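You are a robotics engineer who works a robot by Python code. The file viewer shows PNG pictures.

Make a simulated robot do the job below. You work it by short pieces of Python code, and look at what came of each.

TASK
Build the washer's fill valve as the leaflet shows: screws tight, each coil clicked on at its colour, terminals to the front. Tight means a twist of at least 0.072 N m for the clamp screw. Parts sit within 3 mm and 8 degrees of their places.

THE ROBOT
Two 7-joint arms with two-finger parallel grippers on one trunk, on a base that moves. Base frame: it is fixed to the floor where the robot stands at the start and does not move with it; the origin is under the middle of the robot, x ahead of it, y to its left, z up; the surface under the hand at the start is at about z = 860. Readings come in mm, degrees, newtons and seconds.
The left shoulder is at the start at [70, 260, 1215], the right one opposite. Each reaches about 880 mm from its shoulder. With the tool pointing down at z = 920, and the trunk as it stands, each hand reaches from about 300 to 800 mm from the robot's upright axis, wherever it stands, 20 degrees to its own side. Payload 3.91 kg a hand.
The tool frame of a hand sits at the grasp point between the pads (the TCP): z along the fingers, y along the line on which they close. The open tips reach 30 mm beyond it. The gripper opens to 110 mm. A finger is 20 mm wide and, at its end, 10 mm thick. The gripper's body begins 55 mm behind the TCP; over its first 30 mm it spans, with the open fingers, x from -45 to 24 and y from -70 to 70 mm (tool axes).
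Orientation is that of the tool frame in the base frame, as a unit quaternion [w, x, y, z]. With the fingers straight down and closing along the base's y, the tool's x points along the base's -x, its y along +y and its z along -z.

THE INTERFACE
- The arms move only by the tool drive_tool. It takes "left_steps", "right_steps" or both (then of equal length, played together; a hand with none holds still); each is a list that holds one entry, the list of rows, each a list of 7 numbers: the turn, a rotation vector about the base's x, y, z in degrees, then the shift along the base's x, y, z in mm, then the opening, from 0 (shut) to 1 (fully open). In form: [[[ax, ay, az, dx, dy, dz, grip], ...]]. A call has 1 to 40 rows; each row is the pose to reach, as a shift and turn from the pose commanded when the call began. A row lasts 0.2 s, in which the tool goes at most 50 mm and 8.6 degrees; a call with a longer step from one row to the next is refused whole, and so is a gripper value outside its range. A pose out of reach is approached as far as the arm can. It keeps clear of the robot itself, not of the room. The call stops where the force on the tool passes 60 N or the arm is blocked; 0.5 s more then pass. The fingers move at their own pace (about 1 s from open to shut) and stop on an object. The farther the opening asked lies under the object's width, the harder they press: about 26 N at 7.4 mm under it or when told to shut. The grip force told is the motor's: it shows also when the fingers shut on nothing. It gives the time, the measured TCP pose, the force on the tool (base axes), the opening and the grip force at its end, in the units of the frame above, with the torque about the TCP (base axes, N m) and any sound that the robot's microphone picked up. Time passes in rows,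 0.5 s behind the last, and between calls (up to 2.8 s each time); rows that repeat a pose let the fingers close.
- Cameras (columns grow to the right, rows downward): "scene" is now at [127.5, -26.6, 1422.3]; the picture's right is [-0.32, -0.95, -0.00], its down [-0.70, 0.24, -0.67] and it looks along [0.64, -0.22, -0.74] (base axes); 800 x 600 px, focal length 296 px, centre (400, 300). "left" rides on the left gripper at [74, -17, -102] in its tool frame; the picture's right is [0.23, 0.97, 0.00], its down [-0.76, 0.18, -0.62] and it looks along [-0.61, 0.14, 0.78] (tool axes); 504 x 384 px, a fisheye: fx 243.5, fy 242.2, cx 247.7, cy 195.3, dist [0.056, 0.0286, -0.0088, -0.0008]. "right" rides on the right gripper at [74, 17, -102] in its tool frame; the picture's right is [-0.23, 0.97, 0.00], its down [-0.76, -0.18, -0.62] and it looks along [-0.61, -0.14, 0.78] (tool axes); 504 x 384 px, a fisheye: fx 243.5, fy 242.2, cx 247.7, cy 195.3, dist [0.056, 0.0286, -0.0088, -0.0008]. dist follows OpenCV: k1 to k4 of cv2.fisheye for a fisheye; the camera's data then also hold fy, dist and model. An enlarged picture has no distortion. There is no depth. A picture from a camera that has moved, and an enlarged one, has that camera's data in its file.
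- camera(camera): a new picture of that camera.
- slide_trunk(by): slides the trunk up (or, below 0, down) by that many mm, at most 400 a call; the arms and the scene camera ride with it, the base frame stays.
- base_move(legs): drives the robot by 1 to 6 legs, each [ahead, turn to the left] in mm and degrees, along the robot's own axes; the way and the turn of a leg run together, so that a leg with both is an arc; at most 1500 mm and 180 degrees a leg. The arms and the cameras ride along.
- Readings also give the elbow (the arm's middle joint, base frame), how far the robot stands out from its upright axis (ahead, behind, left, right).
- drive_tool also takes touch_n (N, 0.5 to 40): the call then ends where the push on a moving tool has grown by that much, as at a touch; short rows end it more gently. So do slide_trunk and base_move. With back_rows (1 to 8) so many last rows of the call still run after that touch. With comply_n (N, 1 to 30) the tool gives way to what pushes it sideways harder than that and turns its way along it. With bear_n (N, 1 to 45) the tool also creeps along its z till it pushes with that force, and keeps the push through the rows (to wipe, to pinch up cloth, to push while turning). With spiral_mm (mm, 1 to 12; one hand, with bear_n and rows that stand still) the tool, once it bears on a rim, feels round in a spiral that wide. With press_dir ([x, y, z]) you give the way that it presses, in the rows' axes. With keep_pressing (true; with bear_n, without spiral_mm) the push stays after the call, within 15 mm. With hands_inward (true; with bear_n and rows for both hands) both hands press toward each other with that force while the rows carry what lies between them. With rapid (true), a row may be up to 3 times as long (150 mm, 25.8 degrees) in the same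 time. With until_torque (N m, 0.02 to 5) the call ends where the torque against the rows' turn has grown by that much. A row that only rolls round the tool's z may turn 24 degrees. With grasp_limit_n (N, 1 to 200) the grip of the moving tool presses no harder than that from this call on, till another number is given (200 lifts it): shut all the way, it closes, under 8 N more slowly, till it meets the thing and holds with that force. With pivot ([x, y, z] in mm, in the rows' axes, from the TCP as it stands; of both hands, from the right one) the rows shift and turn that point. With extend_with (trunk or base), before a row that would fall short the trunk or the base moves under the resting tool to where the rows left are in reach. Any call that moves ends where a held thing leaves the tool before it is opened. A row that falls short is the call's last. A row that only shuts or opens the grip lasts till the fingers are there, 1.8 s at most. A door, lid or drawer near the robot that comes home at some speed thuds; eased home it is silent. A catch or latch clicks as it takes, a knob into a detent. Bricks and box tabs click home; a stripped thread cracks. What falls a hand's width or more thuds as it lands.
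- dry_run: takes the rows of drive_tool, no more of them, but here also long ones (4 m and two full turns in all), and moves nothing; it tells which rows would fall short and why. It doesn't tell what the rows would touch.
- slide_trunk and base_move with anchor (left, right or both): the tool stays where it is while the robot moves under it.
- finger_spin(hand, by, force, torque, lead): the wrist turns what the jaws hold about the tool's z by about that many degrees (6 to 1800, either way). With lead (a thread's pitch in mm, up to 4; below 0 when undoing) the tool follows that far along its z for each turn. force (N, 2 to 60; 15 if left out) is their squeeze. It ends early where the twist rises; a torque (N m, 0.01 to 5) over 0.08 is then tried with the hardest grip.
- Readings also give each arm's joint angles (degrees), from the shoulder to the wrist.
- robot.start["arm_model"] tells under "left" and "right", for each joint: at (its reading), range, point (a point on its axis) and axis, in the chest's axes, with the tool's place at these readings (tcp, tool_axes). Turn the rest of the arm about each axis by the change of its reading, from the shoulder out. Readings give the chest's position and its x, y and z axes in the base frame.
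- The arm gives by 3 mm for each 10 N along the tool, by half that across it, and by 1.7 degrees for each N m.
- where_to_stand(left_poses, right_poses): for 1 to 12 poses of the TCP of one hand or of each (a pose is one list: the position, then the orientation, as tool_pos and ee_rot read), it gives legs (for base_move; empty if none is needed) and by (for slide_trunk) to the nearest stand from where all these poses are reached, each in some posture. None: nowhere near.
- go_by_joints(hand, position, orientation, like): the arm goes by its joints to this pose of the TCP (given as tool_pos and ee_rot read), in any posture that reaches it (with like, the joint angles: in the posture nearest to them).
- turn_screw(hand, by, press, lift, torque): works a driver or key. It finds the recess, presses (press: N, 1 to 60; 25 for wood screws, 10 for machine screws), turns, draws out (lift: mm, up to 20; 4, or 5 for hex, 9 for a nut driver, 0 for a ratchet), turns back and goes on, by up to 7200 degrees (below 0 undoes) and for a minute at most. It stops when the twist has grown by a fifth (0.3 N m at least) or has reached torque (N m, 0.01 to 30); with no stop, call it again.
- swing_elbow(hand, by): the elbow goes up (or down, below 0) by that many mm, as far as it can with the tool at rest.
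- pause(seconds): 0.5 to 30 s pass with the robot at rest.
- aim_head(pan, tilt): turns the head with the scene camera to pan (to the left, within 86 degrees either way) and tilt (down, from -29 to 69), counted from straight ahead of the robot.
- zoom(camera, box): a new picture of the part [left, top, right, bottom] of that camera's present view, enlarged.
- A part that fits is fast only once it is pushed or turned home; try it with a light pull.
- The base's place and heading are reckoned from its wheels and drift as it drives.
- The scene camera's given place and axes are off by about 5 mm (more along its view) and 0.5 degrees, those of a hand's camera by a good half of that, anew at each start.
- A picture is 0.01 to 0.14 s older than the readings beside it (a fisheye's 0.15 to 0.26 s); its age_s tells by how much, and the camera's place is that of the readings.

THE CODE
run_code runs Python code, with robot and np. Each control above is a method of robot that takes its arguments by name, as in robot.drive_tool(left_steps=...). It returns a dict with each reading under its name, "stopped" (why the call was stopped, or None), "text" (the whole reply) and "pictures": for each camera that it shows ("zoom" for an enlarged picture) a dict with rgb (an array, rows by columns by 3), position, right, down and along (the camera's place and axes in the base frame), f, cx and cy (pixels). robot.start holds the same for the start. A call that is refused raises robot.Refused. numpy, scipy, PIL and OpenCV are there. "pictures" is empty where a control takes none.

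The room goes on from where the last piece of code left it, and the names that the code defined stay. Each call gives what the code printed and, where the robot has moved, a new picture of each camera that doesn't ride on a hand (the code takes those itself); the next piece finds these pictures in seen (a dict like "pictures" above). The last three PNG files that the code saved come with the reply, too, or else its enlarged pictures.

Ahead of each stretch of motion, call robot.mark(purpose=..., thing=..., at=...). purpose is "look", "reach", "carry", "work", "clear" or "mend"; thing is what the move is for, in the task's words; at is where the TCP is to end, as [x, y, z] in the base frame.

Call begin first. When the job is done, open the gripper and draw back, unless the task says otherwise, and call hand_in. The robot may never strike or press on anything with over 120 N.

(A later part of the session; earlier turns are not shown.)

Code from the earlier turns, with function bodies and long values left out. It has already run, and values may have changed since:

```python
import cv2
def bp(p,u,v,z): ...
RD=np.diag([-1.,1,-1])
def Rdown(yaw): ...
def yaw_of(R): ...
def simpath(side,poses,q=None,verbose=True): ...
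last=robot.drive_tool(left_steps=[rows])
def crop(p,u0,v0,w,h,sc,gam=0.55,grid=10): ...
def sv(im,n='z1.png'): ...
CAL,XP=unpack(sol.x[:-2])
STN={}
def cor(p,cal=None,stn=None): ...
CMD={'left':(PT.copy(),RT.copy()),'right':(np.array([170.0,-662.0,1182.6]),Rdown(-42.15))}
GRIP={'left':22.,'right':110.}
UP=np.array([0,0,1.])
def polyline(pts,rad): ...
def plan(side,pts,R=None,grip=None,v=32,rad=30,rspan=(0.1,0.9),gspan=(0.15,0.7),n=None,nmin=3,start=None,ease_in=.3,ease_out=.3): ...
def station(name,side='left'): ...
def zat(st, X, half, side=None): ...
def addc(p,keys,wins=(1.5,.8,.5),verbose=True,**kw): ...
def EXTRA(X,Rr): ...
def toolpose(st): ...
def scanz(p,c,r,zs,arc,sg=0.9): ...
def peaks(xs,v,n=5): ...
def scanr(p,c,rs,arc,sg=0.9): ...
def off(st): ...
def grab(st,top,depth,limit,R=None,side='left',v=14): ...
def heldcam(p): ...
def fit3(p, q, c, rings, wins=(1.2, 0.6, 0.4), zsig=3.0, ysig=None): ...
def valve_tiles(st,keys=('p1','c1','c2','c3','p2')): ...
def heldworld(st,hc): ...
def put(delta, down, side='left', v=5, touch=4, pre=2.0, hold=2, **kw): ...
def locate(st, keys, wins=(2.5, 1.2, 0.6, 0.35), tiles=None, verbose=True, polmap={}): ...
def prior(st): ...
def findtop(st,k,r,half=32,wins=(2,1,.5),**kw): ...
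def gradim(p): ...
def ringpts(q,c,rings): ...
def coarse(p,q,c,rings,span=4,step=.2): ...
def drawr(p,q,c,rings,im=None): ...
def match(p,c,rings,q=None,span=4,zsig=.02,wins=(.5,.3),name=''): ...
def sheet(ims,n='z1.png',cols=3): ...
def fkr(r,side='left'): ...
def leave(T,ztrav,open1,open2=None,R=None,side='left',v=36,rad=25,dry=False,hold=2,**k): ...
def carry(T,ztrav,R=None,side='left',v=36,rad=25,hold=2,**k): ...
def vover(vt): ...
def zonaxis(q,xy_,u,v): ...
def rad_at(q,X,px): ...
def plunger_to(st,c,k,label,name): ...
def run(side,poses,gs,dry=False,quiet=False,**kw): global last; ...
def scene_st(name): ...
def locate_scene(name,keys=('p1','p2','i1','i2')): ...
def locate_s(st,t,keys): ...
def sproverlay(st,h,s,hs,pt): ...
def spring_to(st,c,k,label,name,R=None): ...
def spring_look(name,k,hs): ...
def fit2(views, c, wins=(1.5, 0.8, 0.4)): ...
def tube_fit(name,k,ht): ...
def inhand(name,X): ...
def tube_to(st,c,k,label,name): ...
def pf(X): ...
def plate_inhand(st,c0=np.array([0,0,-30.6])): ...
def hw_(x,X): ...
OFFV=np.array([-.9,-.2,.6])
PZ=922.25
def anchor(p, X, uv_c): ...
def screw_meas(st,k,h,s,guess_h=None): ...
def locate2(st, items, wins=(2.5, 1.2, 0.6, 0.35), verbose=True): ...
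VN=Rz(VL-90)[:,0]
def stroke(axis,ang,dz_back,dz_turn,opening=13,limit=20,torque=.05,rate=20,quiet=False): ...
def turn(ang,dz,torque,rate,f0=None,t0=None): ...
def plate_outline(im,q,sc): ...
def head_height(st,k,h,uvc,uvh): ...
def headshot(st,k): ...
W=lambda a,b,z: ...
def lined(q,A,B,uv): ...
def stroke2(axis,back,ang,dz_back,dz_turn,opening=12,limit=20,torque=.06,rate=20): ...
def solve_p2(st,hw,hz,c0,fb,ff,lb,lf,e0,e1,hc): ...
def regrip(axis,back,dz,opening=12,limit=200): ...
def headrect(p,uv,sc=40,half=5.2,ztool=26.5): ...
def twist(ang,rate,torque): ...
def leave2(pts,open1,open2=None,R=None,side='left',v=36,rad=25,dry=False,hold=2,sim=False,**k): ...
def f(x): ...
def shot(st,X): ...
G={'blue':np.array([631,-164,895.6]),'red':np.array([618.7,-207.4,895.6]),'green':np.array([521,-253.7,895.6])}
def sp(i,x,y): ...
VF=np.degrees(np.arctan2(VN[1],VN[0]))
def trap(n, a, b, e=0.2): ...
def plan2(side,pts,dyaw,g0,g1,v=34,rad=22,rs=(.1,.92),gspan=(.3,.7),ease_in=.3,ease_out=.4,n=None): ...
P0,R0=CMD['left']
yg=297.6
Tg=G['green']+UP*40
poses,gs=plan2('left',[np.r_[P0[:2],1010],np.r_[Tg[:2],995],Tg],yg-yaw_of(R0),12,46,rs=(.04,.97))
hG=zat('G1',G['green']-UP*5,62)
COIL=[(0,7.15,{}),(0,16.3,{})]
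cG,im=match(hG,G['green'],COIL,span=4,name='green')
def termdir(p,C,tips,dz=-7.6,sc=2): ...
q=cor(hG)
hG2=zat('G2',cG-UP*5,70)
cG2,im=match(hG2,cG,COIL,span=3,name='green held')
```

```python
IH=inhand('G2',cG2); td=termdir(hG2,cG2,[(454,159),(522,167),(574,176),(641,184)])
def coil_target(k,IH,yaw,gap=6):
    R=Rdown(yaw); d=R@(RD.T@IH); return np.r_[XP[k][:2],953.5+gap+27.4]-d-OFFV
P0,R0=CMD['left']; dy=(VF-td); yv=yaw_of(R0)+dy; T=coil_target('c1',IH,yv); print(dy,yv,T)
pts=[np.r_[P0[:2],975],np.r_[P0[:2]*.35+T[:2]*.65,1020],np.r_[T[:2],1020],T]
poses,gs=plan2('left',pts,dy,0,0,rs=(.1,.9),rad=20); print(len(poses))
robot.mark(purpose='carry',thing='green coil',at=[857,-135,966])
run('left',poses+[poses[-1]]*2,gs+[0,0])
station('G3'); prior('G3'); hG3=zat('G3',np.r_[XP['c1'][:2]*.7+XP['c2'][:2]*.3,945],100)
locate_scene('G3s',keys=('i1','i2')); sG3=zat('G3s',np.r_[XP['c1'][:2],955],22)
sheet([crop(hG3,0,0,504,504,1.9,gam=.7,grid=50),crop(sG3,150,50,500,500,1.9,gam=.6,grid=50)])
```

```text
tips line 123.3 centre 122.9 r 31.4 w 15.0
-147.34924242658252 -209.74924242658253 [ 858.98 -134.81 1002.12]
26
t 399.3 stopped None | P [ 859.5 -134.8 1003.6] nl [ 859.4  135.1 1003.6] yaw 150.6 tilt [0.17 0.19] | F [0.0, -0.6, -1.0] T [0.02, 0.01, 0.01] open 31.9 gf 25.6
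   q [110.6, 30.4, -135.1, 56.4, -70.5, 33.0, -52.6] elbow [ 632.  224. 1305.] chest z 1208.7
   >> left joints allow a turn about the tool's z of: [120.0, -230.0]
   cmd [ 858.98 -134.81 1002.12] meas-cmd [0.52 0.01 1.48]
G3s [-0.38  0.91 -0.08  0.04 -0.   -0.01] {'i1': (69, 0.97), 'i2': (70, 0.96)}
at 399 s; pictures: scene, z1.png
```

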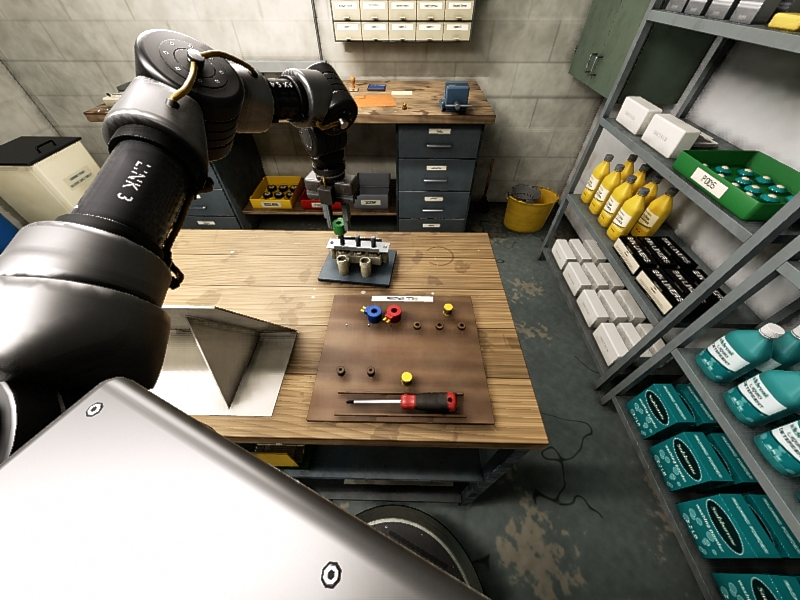

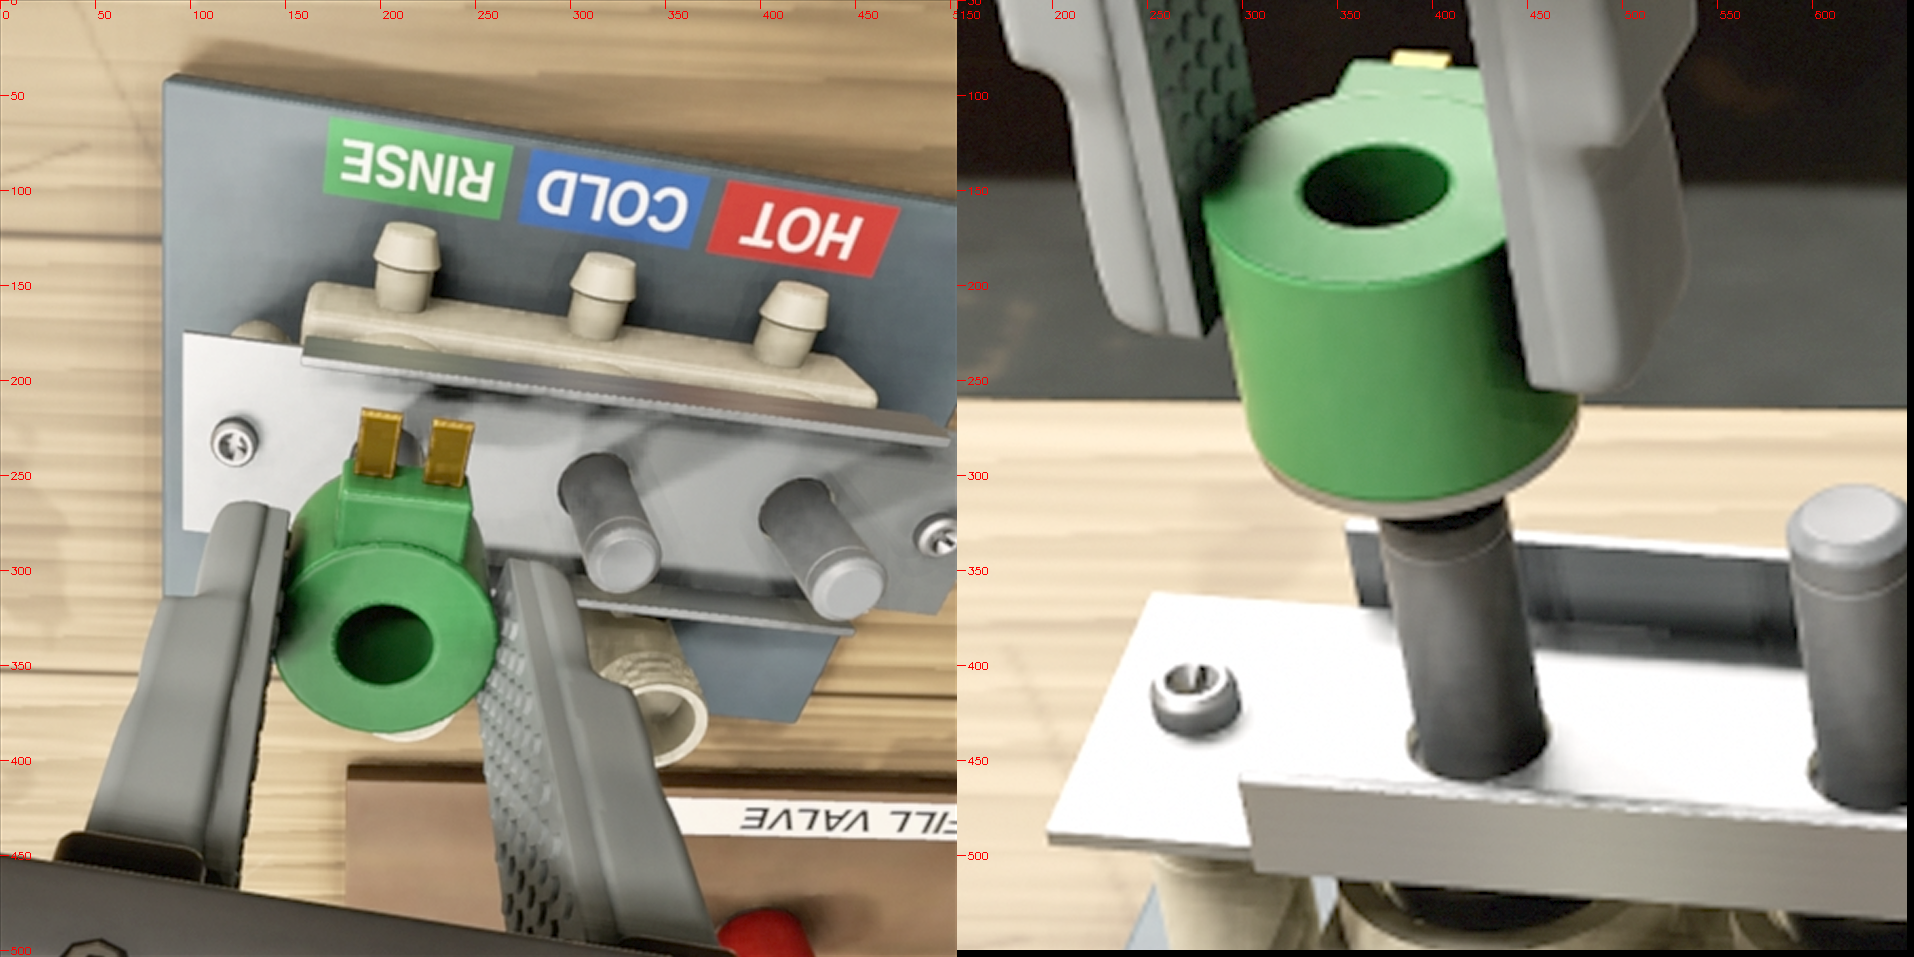

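```python
def coil_meas(st,k,s,refs,show_=True):
    ds=[];ims=[]
    for r in refs:
        Xr=np.r_[XP[r][:2],953.5] if r[0]=='c' else np.r_[XP[r][:2],PZ+4.3]
        t=zat(st,Xr,30); cc,im=match(t,Xr,[(0,5.1 if r[0]=='c' else 3.62,{})],span=2.5,name=r); ds.append(cc-Xr); ims.append(im)
    d=np.mean(ds,0); anchor(t,np.zeros(3),d)
    top0=heldworld(st,IH); t=zat(st,top0-UP*4,72); top,im=match(t,top0,COIL,span=2.5,name='coil'); ims.append(im)
    Xt=np.r_[XP[k][:2],953.5]; print('hand: top-tube',top-Xt,'off',off(st),'inhand',inhand(st,top))
    sheet(ims,cols=4); return top,t
top,tG=coil_meas('G3','c1',sG3,['p1','c2','c3'])
# scene: anchor on the neighbour tube's top and the screw, then read the bore
sc=lambda x,y:((x-957)/1.9+150,y/1.9+50)
qs=cor(sG3); e1=bp(qs,*sc(1196,684),PZ+4.3)-np.r_[XP['p1'][:2],PZ+4.3]; e2=bp(qs,*sc(1853,512),953.5)-np.r_[XP['c2'][:2],953.5]; print(e1,e2)
anchor(sG3,np.zeros(3),(e1+e2)/2)
top2,info=fit2([(tG,COIL),(sG3,[(0,7.15,{})])],top,wins=(1.5,.8,.4)); print('two views',top2-np.r_[XP['c1'][:2],953.5],info,inhand('G3',top2))
```

```text
p1 [ 870.79 -107.56  926.55] d [ 1.18 -0.29 -0.  ] {'n': 72, 'ok': 72, 'rms': 0.2}
c2 [ 841.28 -172.94  953.5 ] d [ 1.3  0.  -0. ] {'n': 65, 'ok': 39, 'rms': 0.68}
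c3 [ 823.9  -210.93  953.5 ] d [ 1.17  0.3  -0.  ] {'n': 65, 'ok': 44, 'rms': 0.7}
coil [ 857.07 -134.05  987.18] d [-0.04  0.17  0.  ] {'n': 122, 'ok': 118, 'rms': 0.39}
hand: top-tube [-0.19  0.59 33.68] off [-1.12  0.14  0.88] inhand [  1.01  -0.04 -15.82]
[-1.45 -0.35  0.  ] [ 0.02 -0.48  0.  ]
two views [ 0.38  0.45 34.51] [(72, 0.24), (65, 0.41), (35, 0.78)] [  0.44  -0.2  -14.99]
at 399 s; pictures: none, as the robot has not moved
```

```python
def slide(dxy,zs,touch,hold=0,**kw):
    P0,R0=CMD['left']; d=np.r_[dxy[:2],0]
    poses=[(P0+d*min(1,(i+1)/2)-UP*z,R0) for i,z in enumerate(zs)]; poses+=[poses[-1]]*hold
    if touch: kw['touch_n']=touch
    return run('left',poses,[GRIP['left']]*len(poses),**kw)
zs=np.cumsum([1,2,2.5,2.5,3,4,4.5,4.5,4,3,2,1.5,1.2,1.1,1,1,1,1,1,1,1]); print(zs[-1])
slide(np.array([0,-.35]),zs,15)
robot.mark(purpose='work',thing='green coil: click it on',at=[857,-135,964])
print(last['text'][-400:])
scene_st('G4s'); STN['G4s']=STN['G3s'].copy(); sG4=zat('G4s',np.r_[XP['c1'][:2],945],22)
station('G4'); prior('G4'); hG4=zat('G4',np.r_[XP['c1'][:2]*.7+XP['c2'][:2]*.3,945],100)
sheet([crop(hG4,0,0,504,504,1.9,gam=.7,grid=50),crop(sG4,150,50,500,500,1.9,gam=.6,grid=50)])
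```

```text
43.800000000000004
t 403.9 stopped None | P [ 859.  -134.4  966.2] nl [858.8 135.4 966.2] yaw 150.5 tilt [0.53 0.22] | F [1.5, 2.0, 12.3] T [0.03, 0.04, -0.04] open 31.9 gf 26.0
   q [104.8, 31.4, -130.2, 54.9, -70.0, 28.2, -53.3] elbow [ 639.  230. 1277.] chest z 1211.4
   >> left joints allow a turn about the tool's z of: [130.0, -230.0] / heard: snap
   cmd [ 858.98 -135.16  958.32] meas-cmd [0.02 0.76 7.88]
38.7]
right_elbow: [-45.8, -531.1, 1487.1]
left joints allow a turn about the tool's z of: [130.0, -230.0]
trunk travel left (down, up): [-720.0, 220.0]
robot x, y, heading: [86.3, -34.2, -42.0]
stands out: [734.0, 284.0, 516.0, 544.0]
chest position: [86.4, -35.0, 1211.4]
chest axes: [[0.7424, -0.67, 0.0012], [0.67, 0.7424, 0.0008], [-0.0014, 0.0002, 1.0]]
head pan, tilt: [24.9, 48.0]
heard: snap
at 404 s; pictures: scene, z1.png
```

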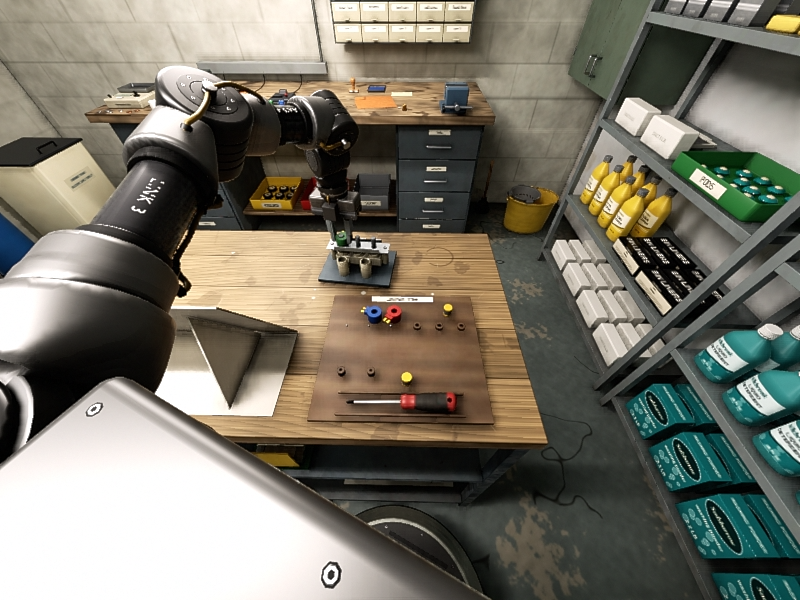

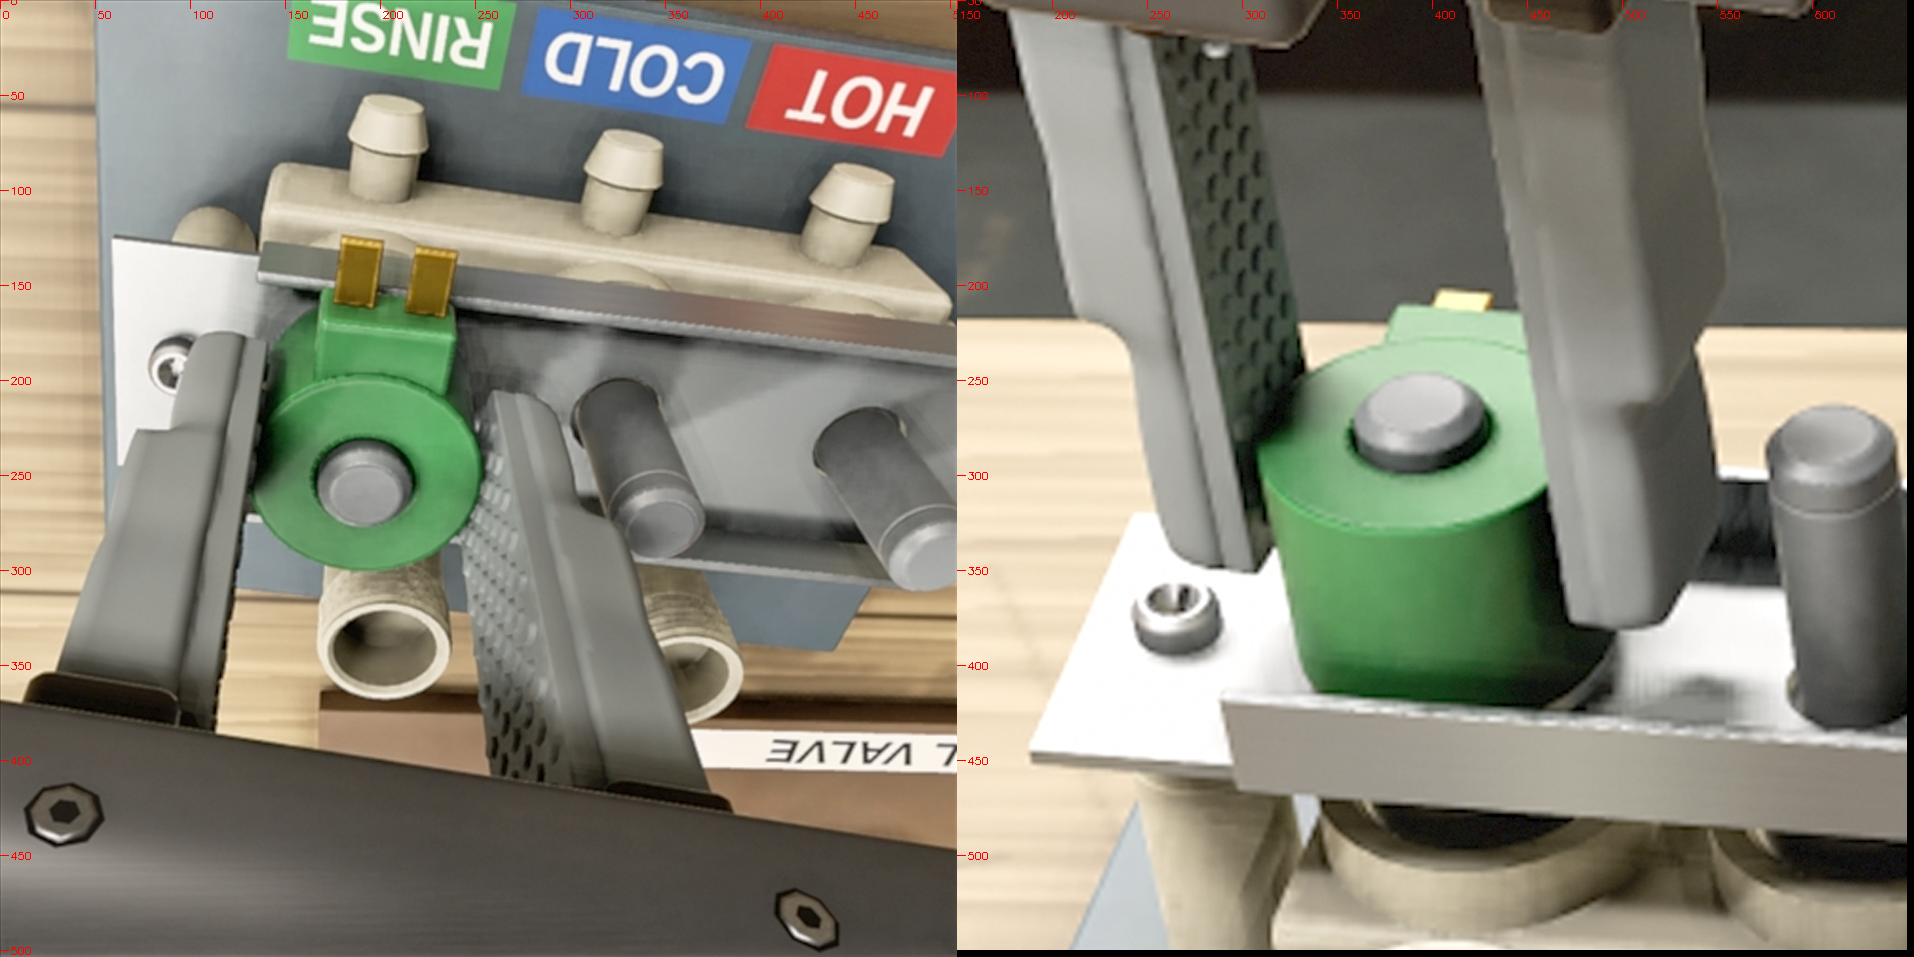

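```python
robot.mark(purpose='work',thing='green coil: light pull to check the click',at=[857,-135,966])
slide(np.zeros(2),-np.array([2.5,5.5,7.7,9,9,9,9]),None)
print([l for l in last['text'].split('\n') if 'mean' in l or 'heard' in l])
scene_st('G5s'); STN['G5s']=STN['G3s'].copy(); sG5=zat('G5s',np.r_[XP['c1'][:2],945],22)
sheet([crop(sG4,250,150,300,350,2.5,gam=.6,grid=50),crop(sG5,250,150,300,350,2.5,gam=.6,grid=50)])
```

```text
t 405.3 stopped None | P [ 859.1 -134.4  966.2] nl [858.9 135.4 966.2] yaw 150.5 tilt [0.25 0.05] | F [-2.8, -0.9, -6.9] T [-0.05, -0.08, -0.01] open 31.9 gf 25.8
   q [105.2, 31.8, -129.9, 55.7, -70.2, 27.9, -53.1] elbow [ 636.  232. 1280.] chest z 1211.2
   >> left joints allow a turn about the tool's z of: [130.0, -230.0]
   cmd [ 858.98 -135.16  967.32] meas-cmd [ 0.12  0.76 -1.12]
['left_mean force: [-2.63, -0.56, -6.35]', 'right_mean force: [-0.05, -0.09, 0.15]']
at 405 s; pictures: scene, z1.png
```

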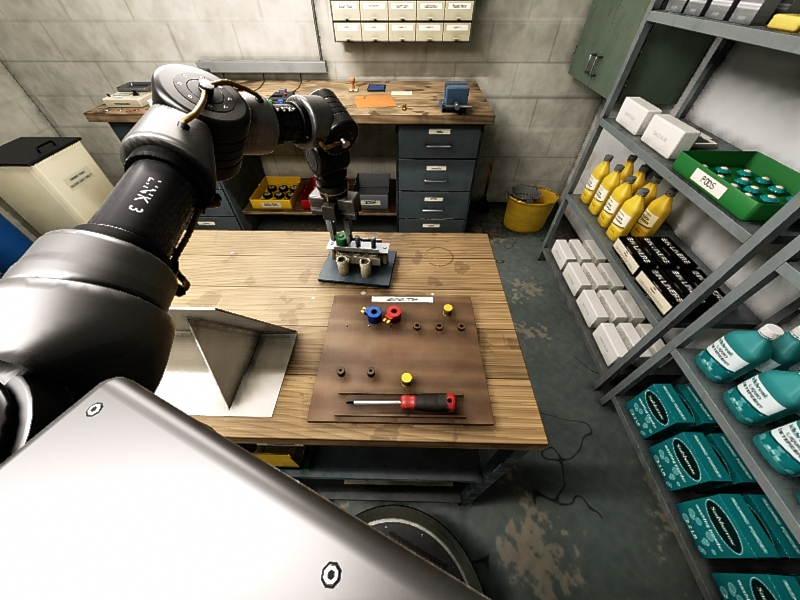

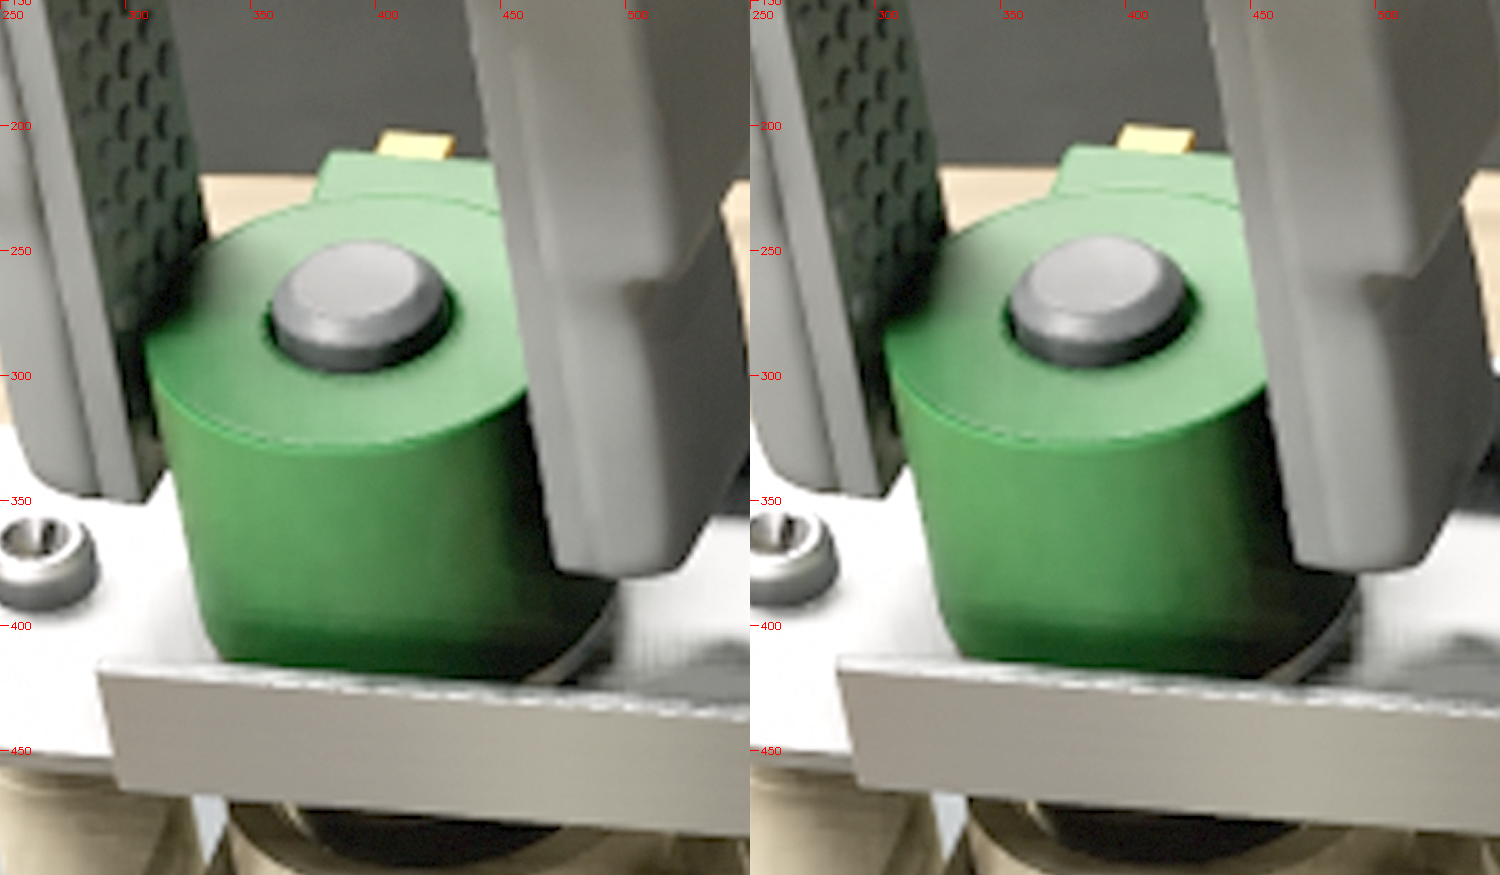

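```python
P0,R0=CMD['left']; yr=296.6; Tr=G['red']+UP*40
poses,gs=plan2('left',[np.r_[P0[:2],1008],np.r_[Tr[:2],990],Tr],(yr-yaw_of(R0))%360,38,42,rs=(.2,.95),rad=16,ease_in=.2); print(len(poses),[round(p[0][2]) for p in poses[:8]],[round(yaw_of(p[1])) for p in poses[:8]])
robot.mark(purpose='reach',thing='red coil',at=(G['red']+UP*16).round(1).tolist())
run('left',[(P0,R0)]*2+poses+[poses[-1]]*2,[38,38]+gs+[gs[-1]]*2)
station('R1'); prior('R1'); hR=zat('R1',G['red']-UP*5,70)
cR,im=match(hR,G['red'],COIL,span=4,name='red'); print(off('R1'),inhand('R1',cR)); sv(cv2.resize(im,None,fx=2,fy=2))
```

```text
27 [969, 974, 982, 993, 1005, 1006, 1005, 1004] [150, 150, 150, 150, 150, 151, 155, 162]
t 412.5 stopped None | P [ 617.9 -208.   936.7] nl [651.9  -8.6 936.7] yaw -63.2 tilt [-0.1   0.06] | F [1.0, -0.3, -0.1] T [0.04, 0.02, 0.05] open 41.9 gf 0.0
   q [103.1, 30.2, -113.2, 105.8, -71.1, 6.6, 143.4] elbow [ 637.  216. 1276.] chest z 1211.0
   >> left joints allow a turn about the tool's z of: [320.0, -30.0]
   cmd [ 618.75 -207.73  935.6 ] meas-cmd [-0.85 -0.27  1.1 ]
red [ 619.36 -207.29  895.6 ] d [ 0.6   0.44 -0.  ] {'n': 130, 'ok': 126, 'rms': 0.39}
[-0.36 -0.39  0.54] [ -0.23   1.25 -40.54]
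at 413 s; pictures: scene, z1.png
```

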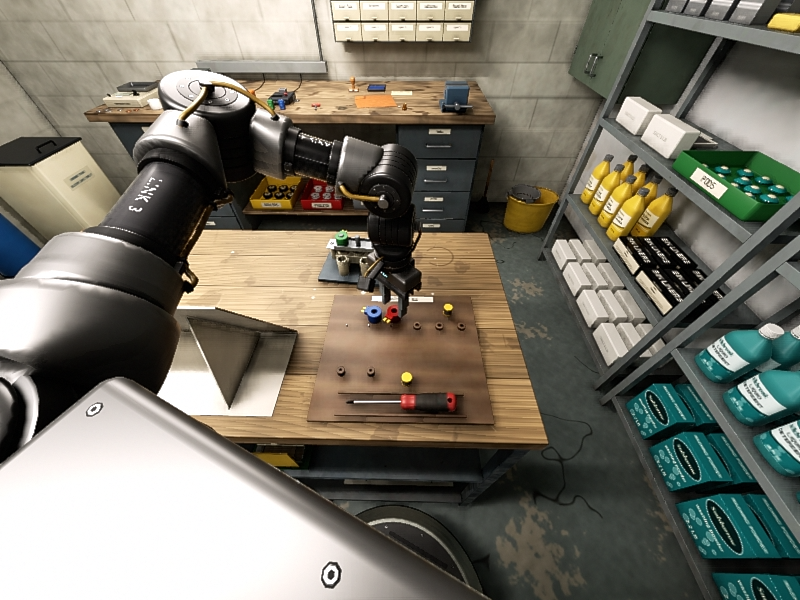

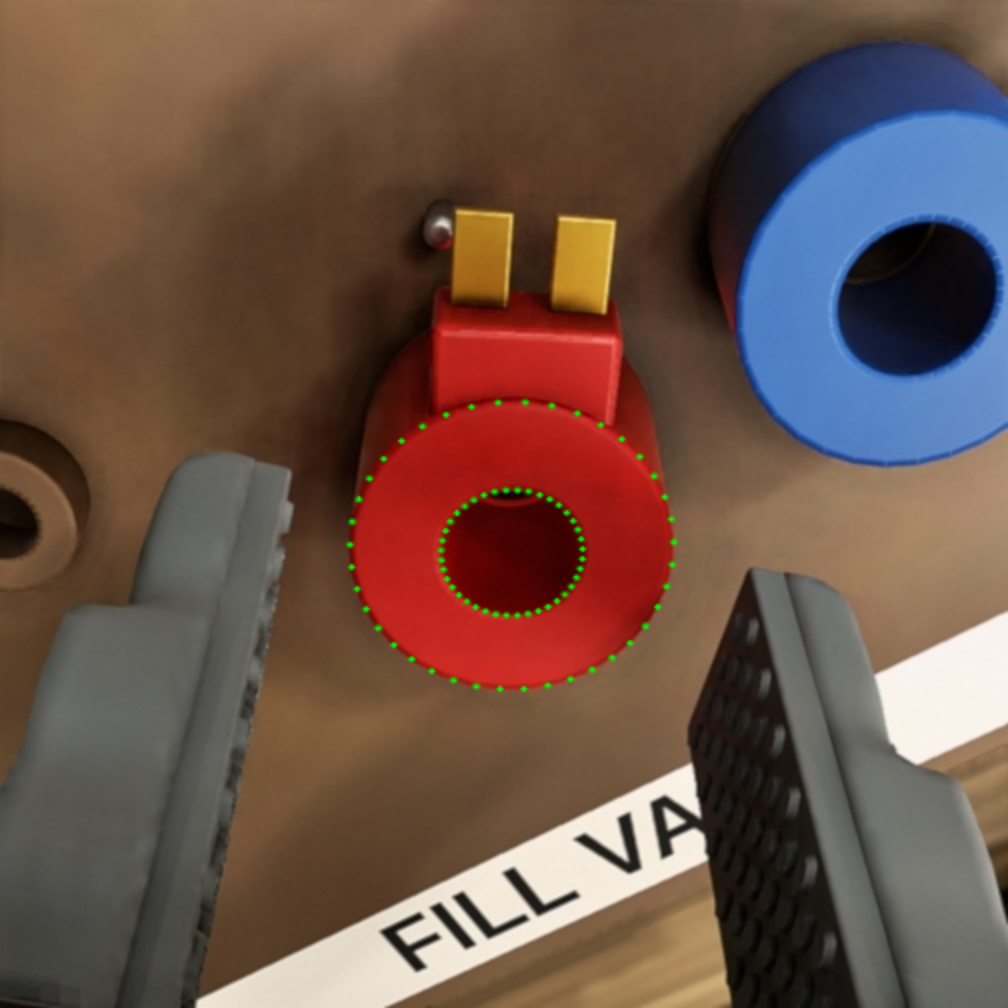

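```python
print(termdir(hR,cR,[(455,209),(514,212),(558,215),(616,219)]))
grab('R1',cR,14,200,v=12)
station('R2'); prior('R2'); hR2=zat('R2',cR-UP*5,70)
cR2,im=match(hR2,cR,COIL,span=3,name='red held'); IH=inhand('R2',cR2); print(off('R2'),IH); sv(cv2.resize(im,None,fx=2,fy=2))
```

```text
tips line 126.5 centre 126.3 r 31.4 w 14.9
126.39005748474781
t 414.6 stopped None | P [ 619.2 -206.5  912.4] nl [652.7  -6.8 912.4] yaw -63.1 tilt [-0.4  -0.43] | F [0.5, 0.8, 0.1] T [0.0, 0.02, 0.01] open 31.7 gf 25.9
   q [100.0, 30.5, -113.7, 105.0, -69.4, 3.8, 142.3] elbow [ 640.  219. 1257.] chest z 1211.0
   >> left joints allow a turn about the tool's z of: [320.0, -30.0]
   cmd [ 619.72 -206.9   911.06] meas-cmd [-0.52  0.4   1.34]
red held [ 619.8  -207.49  895.6 ] d [ 0.44 -0.2   0.  ] {'n': 125, 'ok': 118, 'rms': 0.49}
[-0.2   0.03  0.74] [  0.61   0.09 -16.2 ]
at 415 s; pictures: scene, z1.png
```

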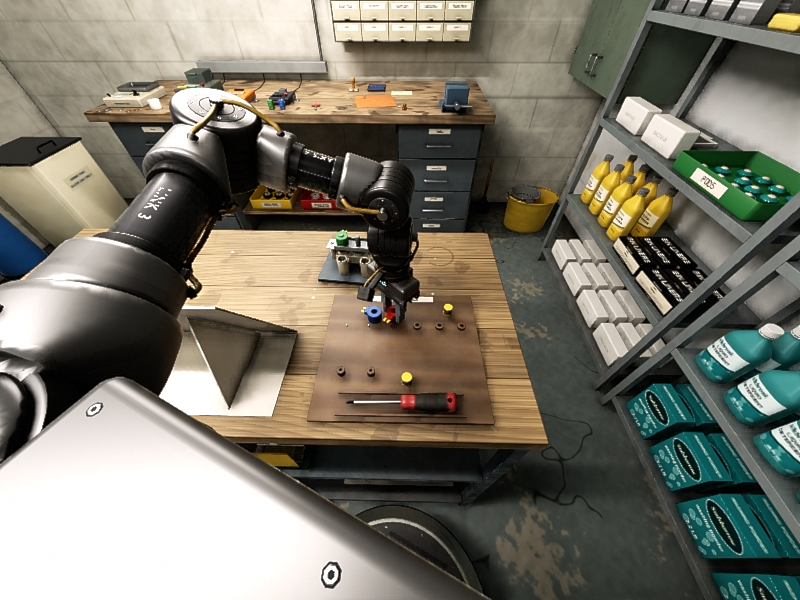

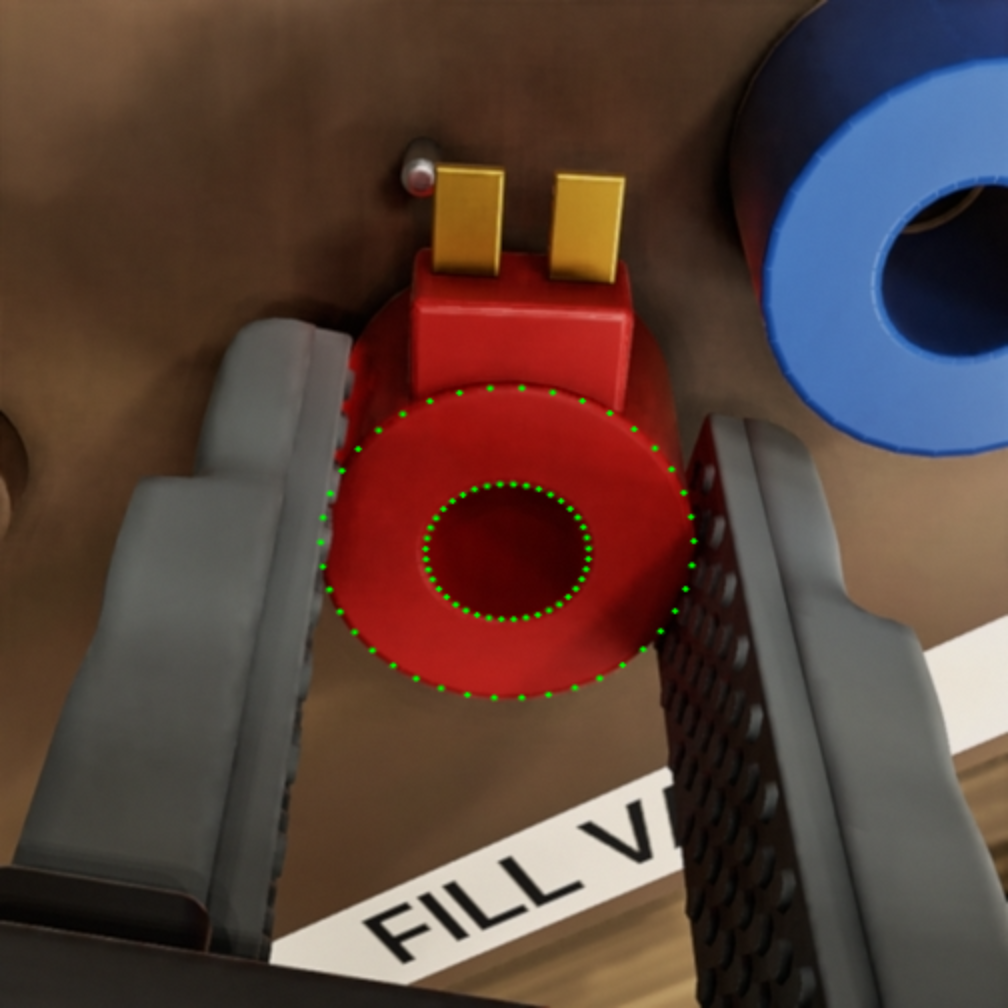

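```python
td=termdir(hR2,cR2,[(437,166),(504,169),(556,173),(626,177)])
P0,R0=CMD['left']; dy=(VF-td); yv=yaw_of(R0)+dy; T=coil_target('c3',IH,yv); print(dy,yv,T)
pts=[np.r_[P0[:2],975],np.r_[P0[:2]*.35+T[:2]*.65,1020],np.r_[T[:2],1020],T]
poses,gs=plan2('left',pts,dy,0,0,rs=(.16,.94),rad=20,ease_in=.2); print(len(poses),[round(p[0][2]) for p in poses[:8]],[round(yaw_of(p[1])) for p in poses[:8]])
robot.mark(purpose='carry',thing='red coil',at=[823,-211,966])
run('left',poses+[poses[-1]]*2,gs+[0,0])
station('R3'); prior('R3'); hR3=zat('R3',np.r_[XP['c3'][:2]*.7+XP['c2'][:2]*.3,945],100)
locate_scene('R3s',keys=('i1','i2')); sR3=zat('R3s',np.r_[XP['c3'][:2],955],22)
top,tR=coil_meas('R3','c3',sR3,['p2','c2'])
sheet([crop(hR3,0,0,504,504,1.9,gam=.7,grid=50),crop(sR3,150,50,500,500,1.9,gam=.6,grid=50)],n='z2.png')
```

```text
tips line 126.8 centre 126.8 r 31.4 w 15.0
-151.10068186999325 -214.50068186999323 [ 824.18 -211.31 1002.5 ]
27 [912, 917, 923, 933, 945, 960, 973, 981] [-63, -63, -63, -63, -64, -68, -75, -83]
t 420.5 stopped None | P [ 824.7 -209.8 1003.8] nl [ 849.3   53.1 1003.8] yaw 145.6 tilt [0.07 0.22] | F [-0.5, -0.3, -1.2] T [0.02, 0.01, -0.01] open 31.7 gf 26.1
   q [108.5, 21.3, -134.0, 53.3, -69.8, 35.4, -50.7] elbow [ 629.  166. 1303.] chest z 1212.0
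   >> left joints allow a turn about the tool's z of: [130.0, -230.0]
   cmd [ 824.18 -211.31 1002.5 ] meas-cmd [0.52 1.51 1.3 ]
R3s [-0.39  0.14  0.21 -0.01 -0.   -0.02] {'i1': (69, 0.97), 'i2': (70, 0.96)}
p2 [ 811.58 -238.32  926.55] d [ 1.19  0.25 -0.  ] {'n': 71, 'ok': 70, 'rms': 0.34}
c2 [ 840.41 -172.71  953.5 ] d [ 0.43  0.23 -0.  ] {'n': 62, 'ok': 38, 'rms': 0.73}
coil [ 822.65 -210.66  987.12] d [-0.09  0.16  0.  ] {'n': 117, 'ok': 111, 'rms': 0.44}
hand: top-tube [-0.07  0.57 33.62] off [-0.88  0.11  0.82] inhand [  0.78   0.01 -16.2 ]
at 421 s; pictures: scene, z1.png, z2.png
```

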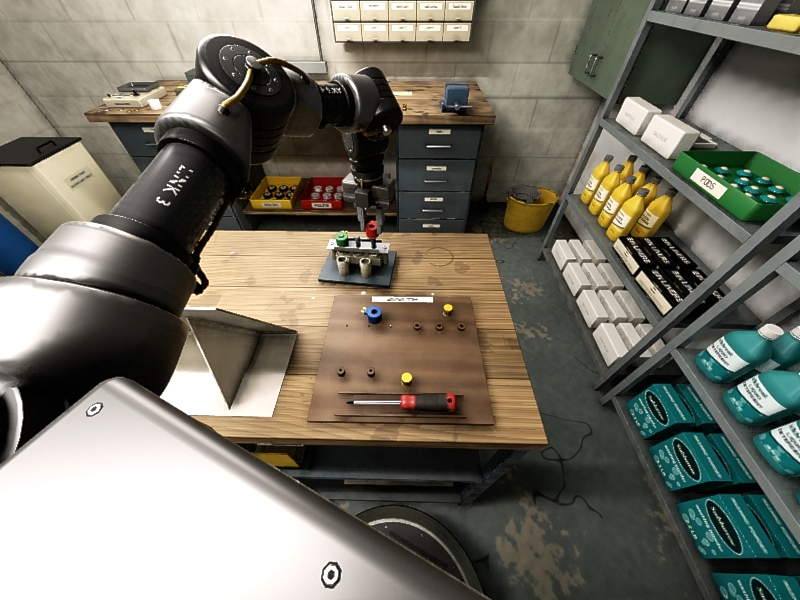

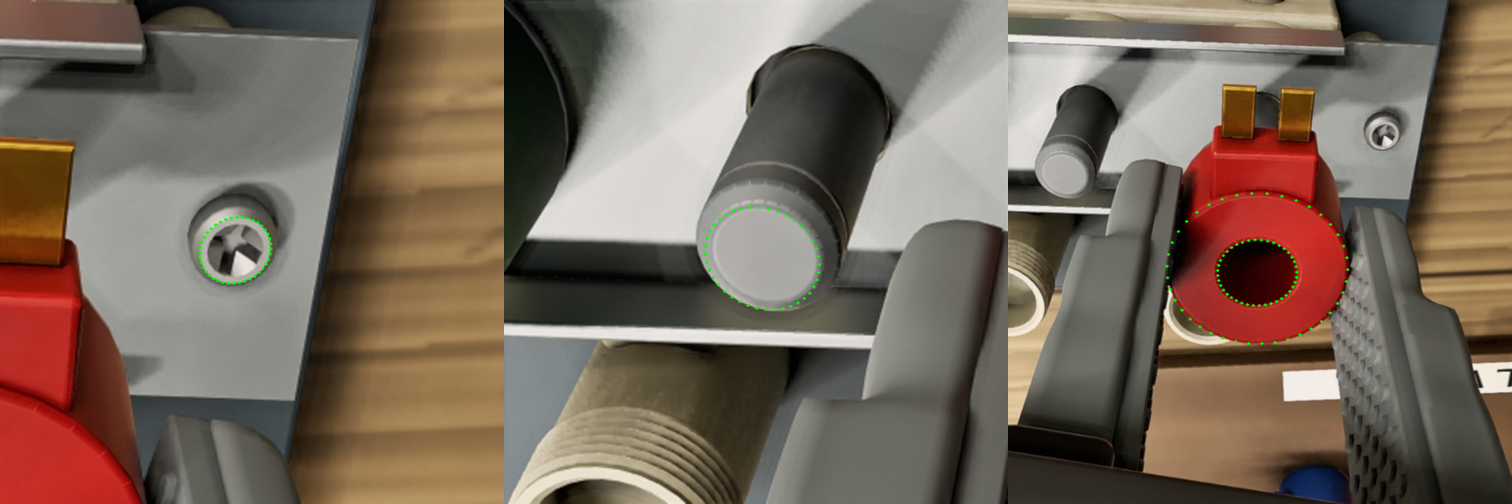

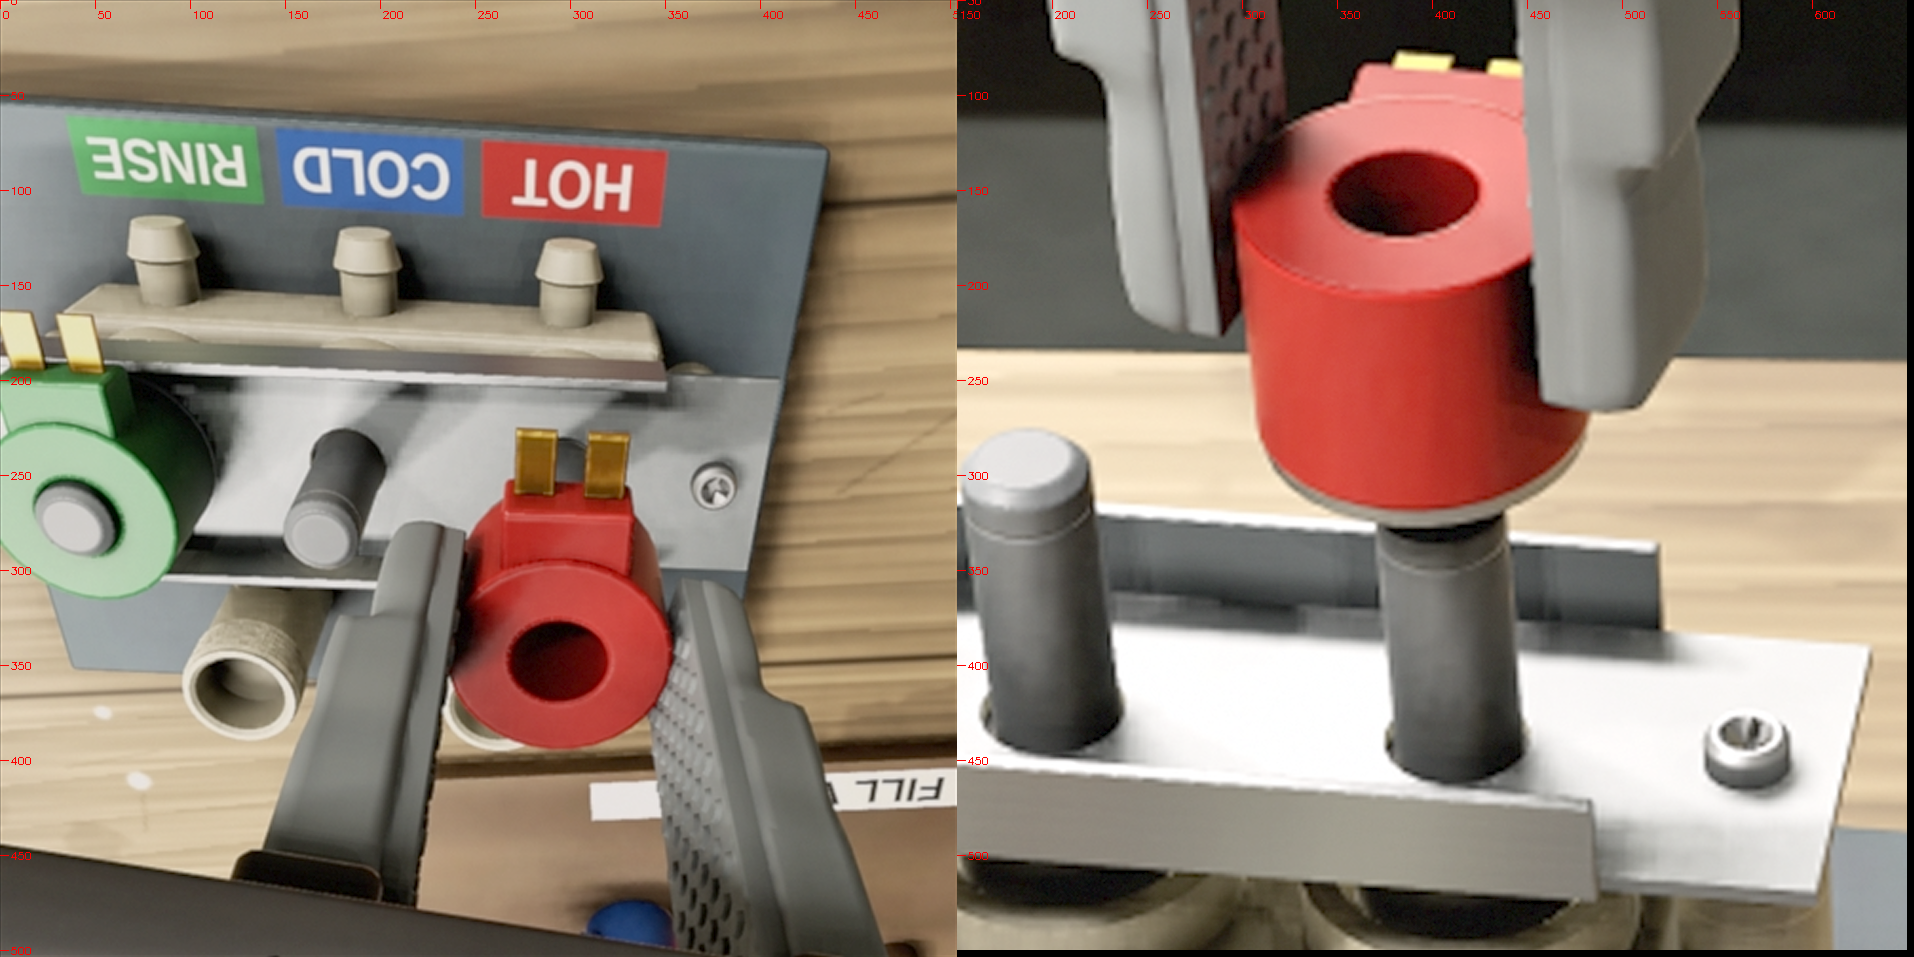

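```python
robot.mark(purpose='work',thing='red coil: click it on',at=[823,-211,965])
slide(np.array([0,-.35]),zs,15)
snap='snap' in last['text']
if snap:
    fz=last['left_force'][2]; u_=fz*.5+2.4
    robot.mark(purpose='work',thing='red coil: light pull to check the click',at=[823,-211,966])
    slide(np.zeros(2),-u_*np.array([.28,.6,.85,1,1,1,1]),None)
    print([l for l in last['text'].split('\n') if 'left_mean' in l or 'heard' in l])
scene_st('R4s'); STN['R4s']=STN['R3s'].copy(); sR4=zat('R4s',np.r_[XP['c3'][:2],945],22)
station('R4'); prior('R4'); hR4=zat('R4',np.r_[XP['c3'][:2]*.7+XP['c2'][:2]*.3,945],100)
sheet([crop(hR4,0,0,504,504,1.9,gam=.7,grid=50),crop(sR4,150,50,500,500,1.9,gam=.6,grid=50)])
```

```text
t 424.9 stopped None | P [ 823.8 -212.4  966.9] nl [849.3  50.3 966.9] yaw 145.4 tilt [0.29 0.15] | F [3.2, 0.0, 11.6] T [0.04, 0.02, -0.12] open 31.7 gf 25.8
   q [104.6, 22.0, -132.7, 53.6, -66.9, 32.2, -49.3] elbow [ 637.  164. 1281.] chest z 1212.0
   >> left joints allow a turn about the tool's z of: [130.0, -230.0] / heard: snap
   cmd [ 824.18 -211.66  958.7 ] meas-cmd [-0.38 -0.74  8.2 ]
t 426.4 stopped None | P [ 823.8 -212.4  966.9] nl [849.3  50.3 966.9] yaw 145.4 tilt [0.18 0.18] | F [0.9, -0.9, -4.0] T [-0.03, -0.09, -0.05] open 31.7 gf 25.7
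   q [104.8, 22.2, -132.5, 54.1, -67.0, 31.9, -49.1] elbow [ 638.  168. 1280.] chest z 1211.2
   >> left joints allow a turn about the tool's z of: [130.0, -230.0]
   cmd [ 824.18 -211.66  966.9 ] meas-cmd [-0.38 -0.74 -0.  ]
['left_mean force: [1.0, -0.06, -4.07]']
at 426 s; pictures: scene, z1.png
```

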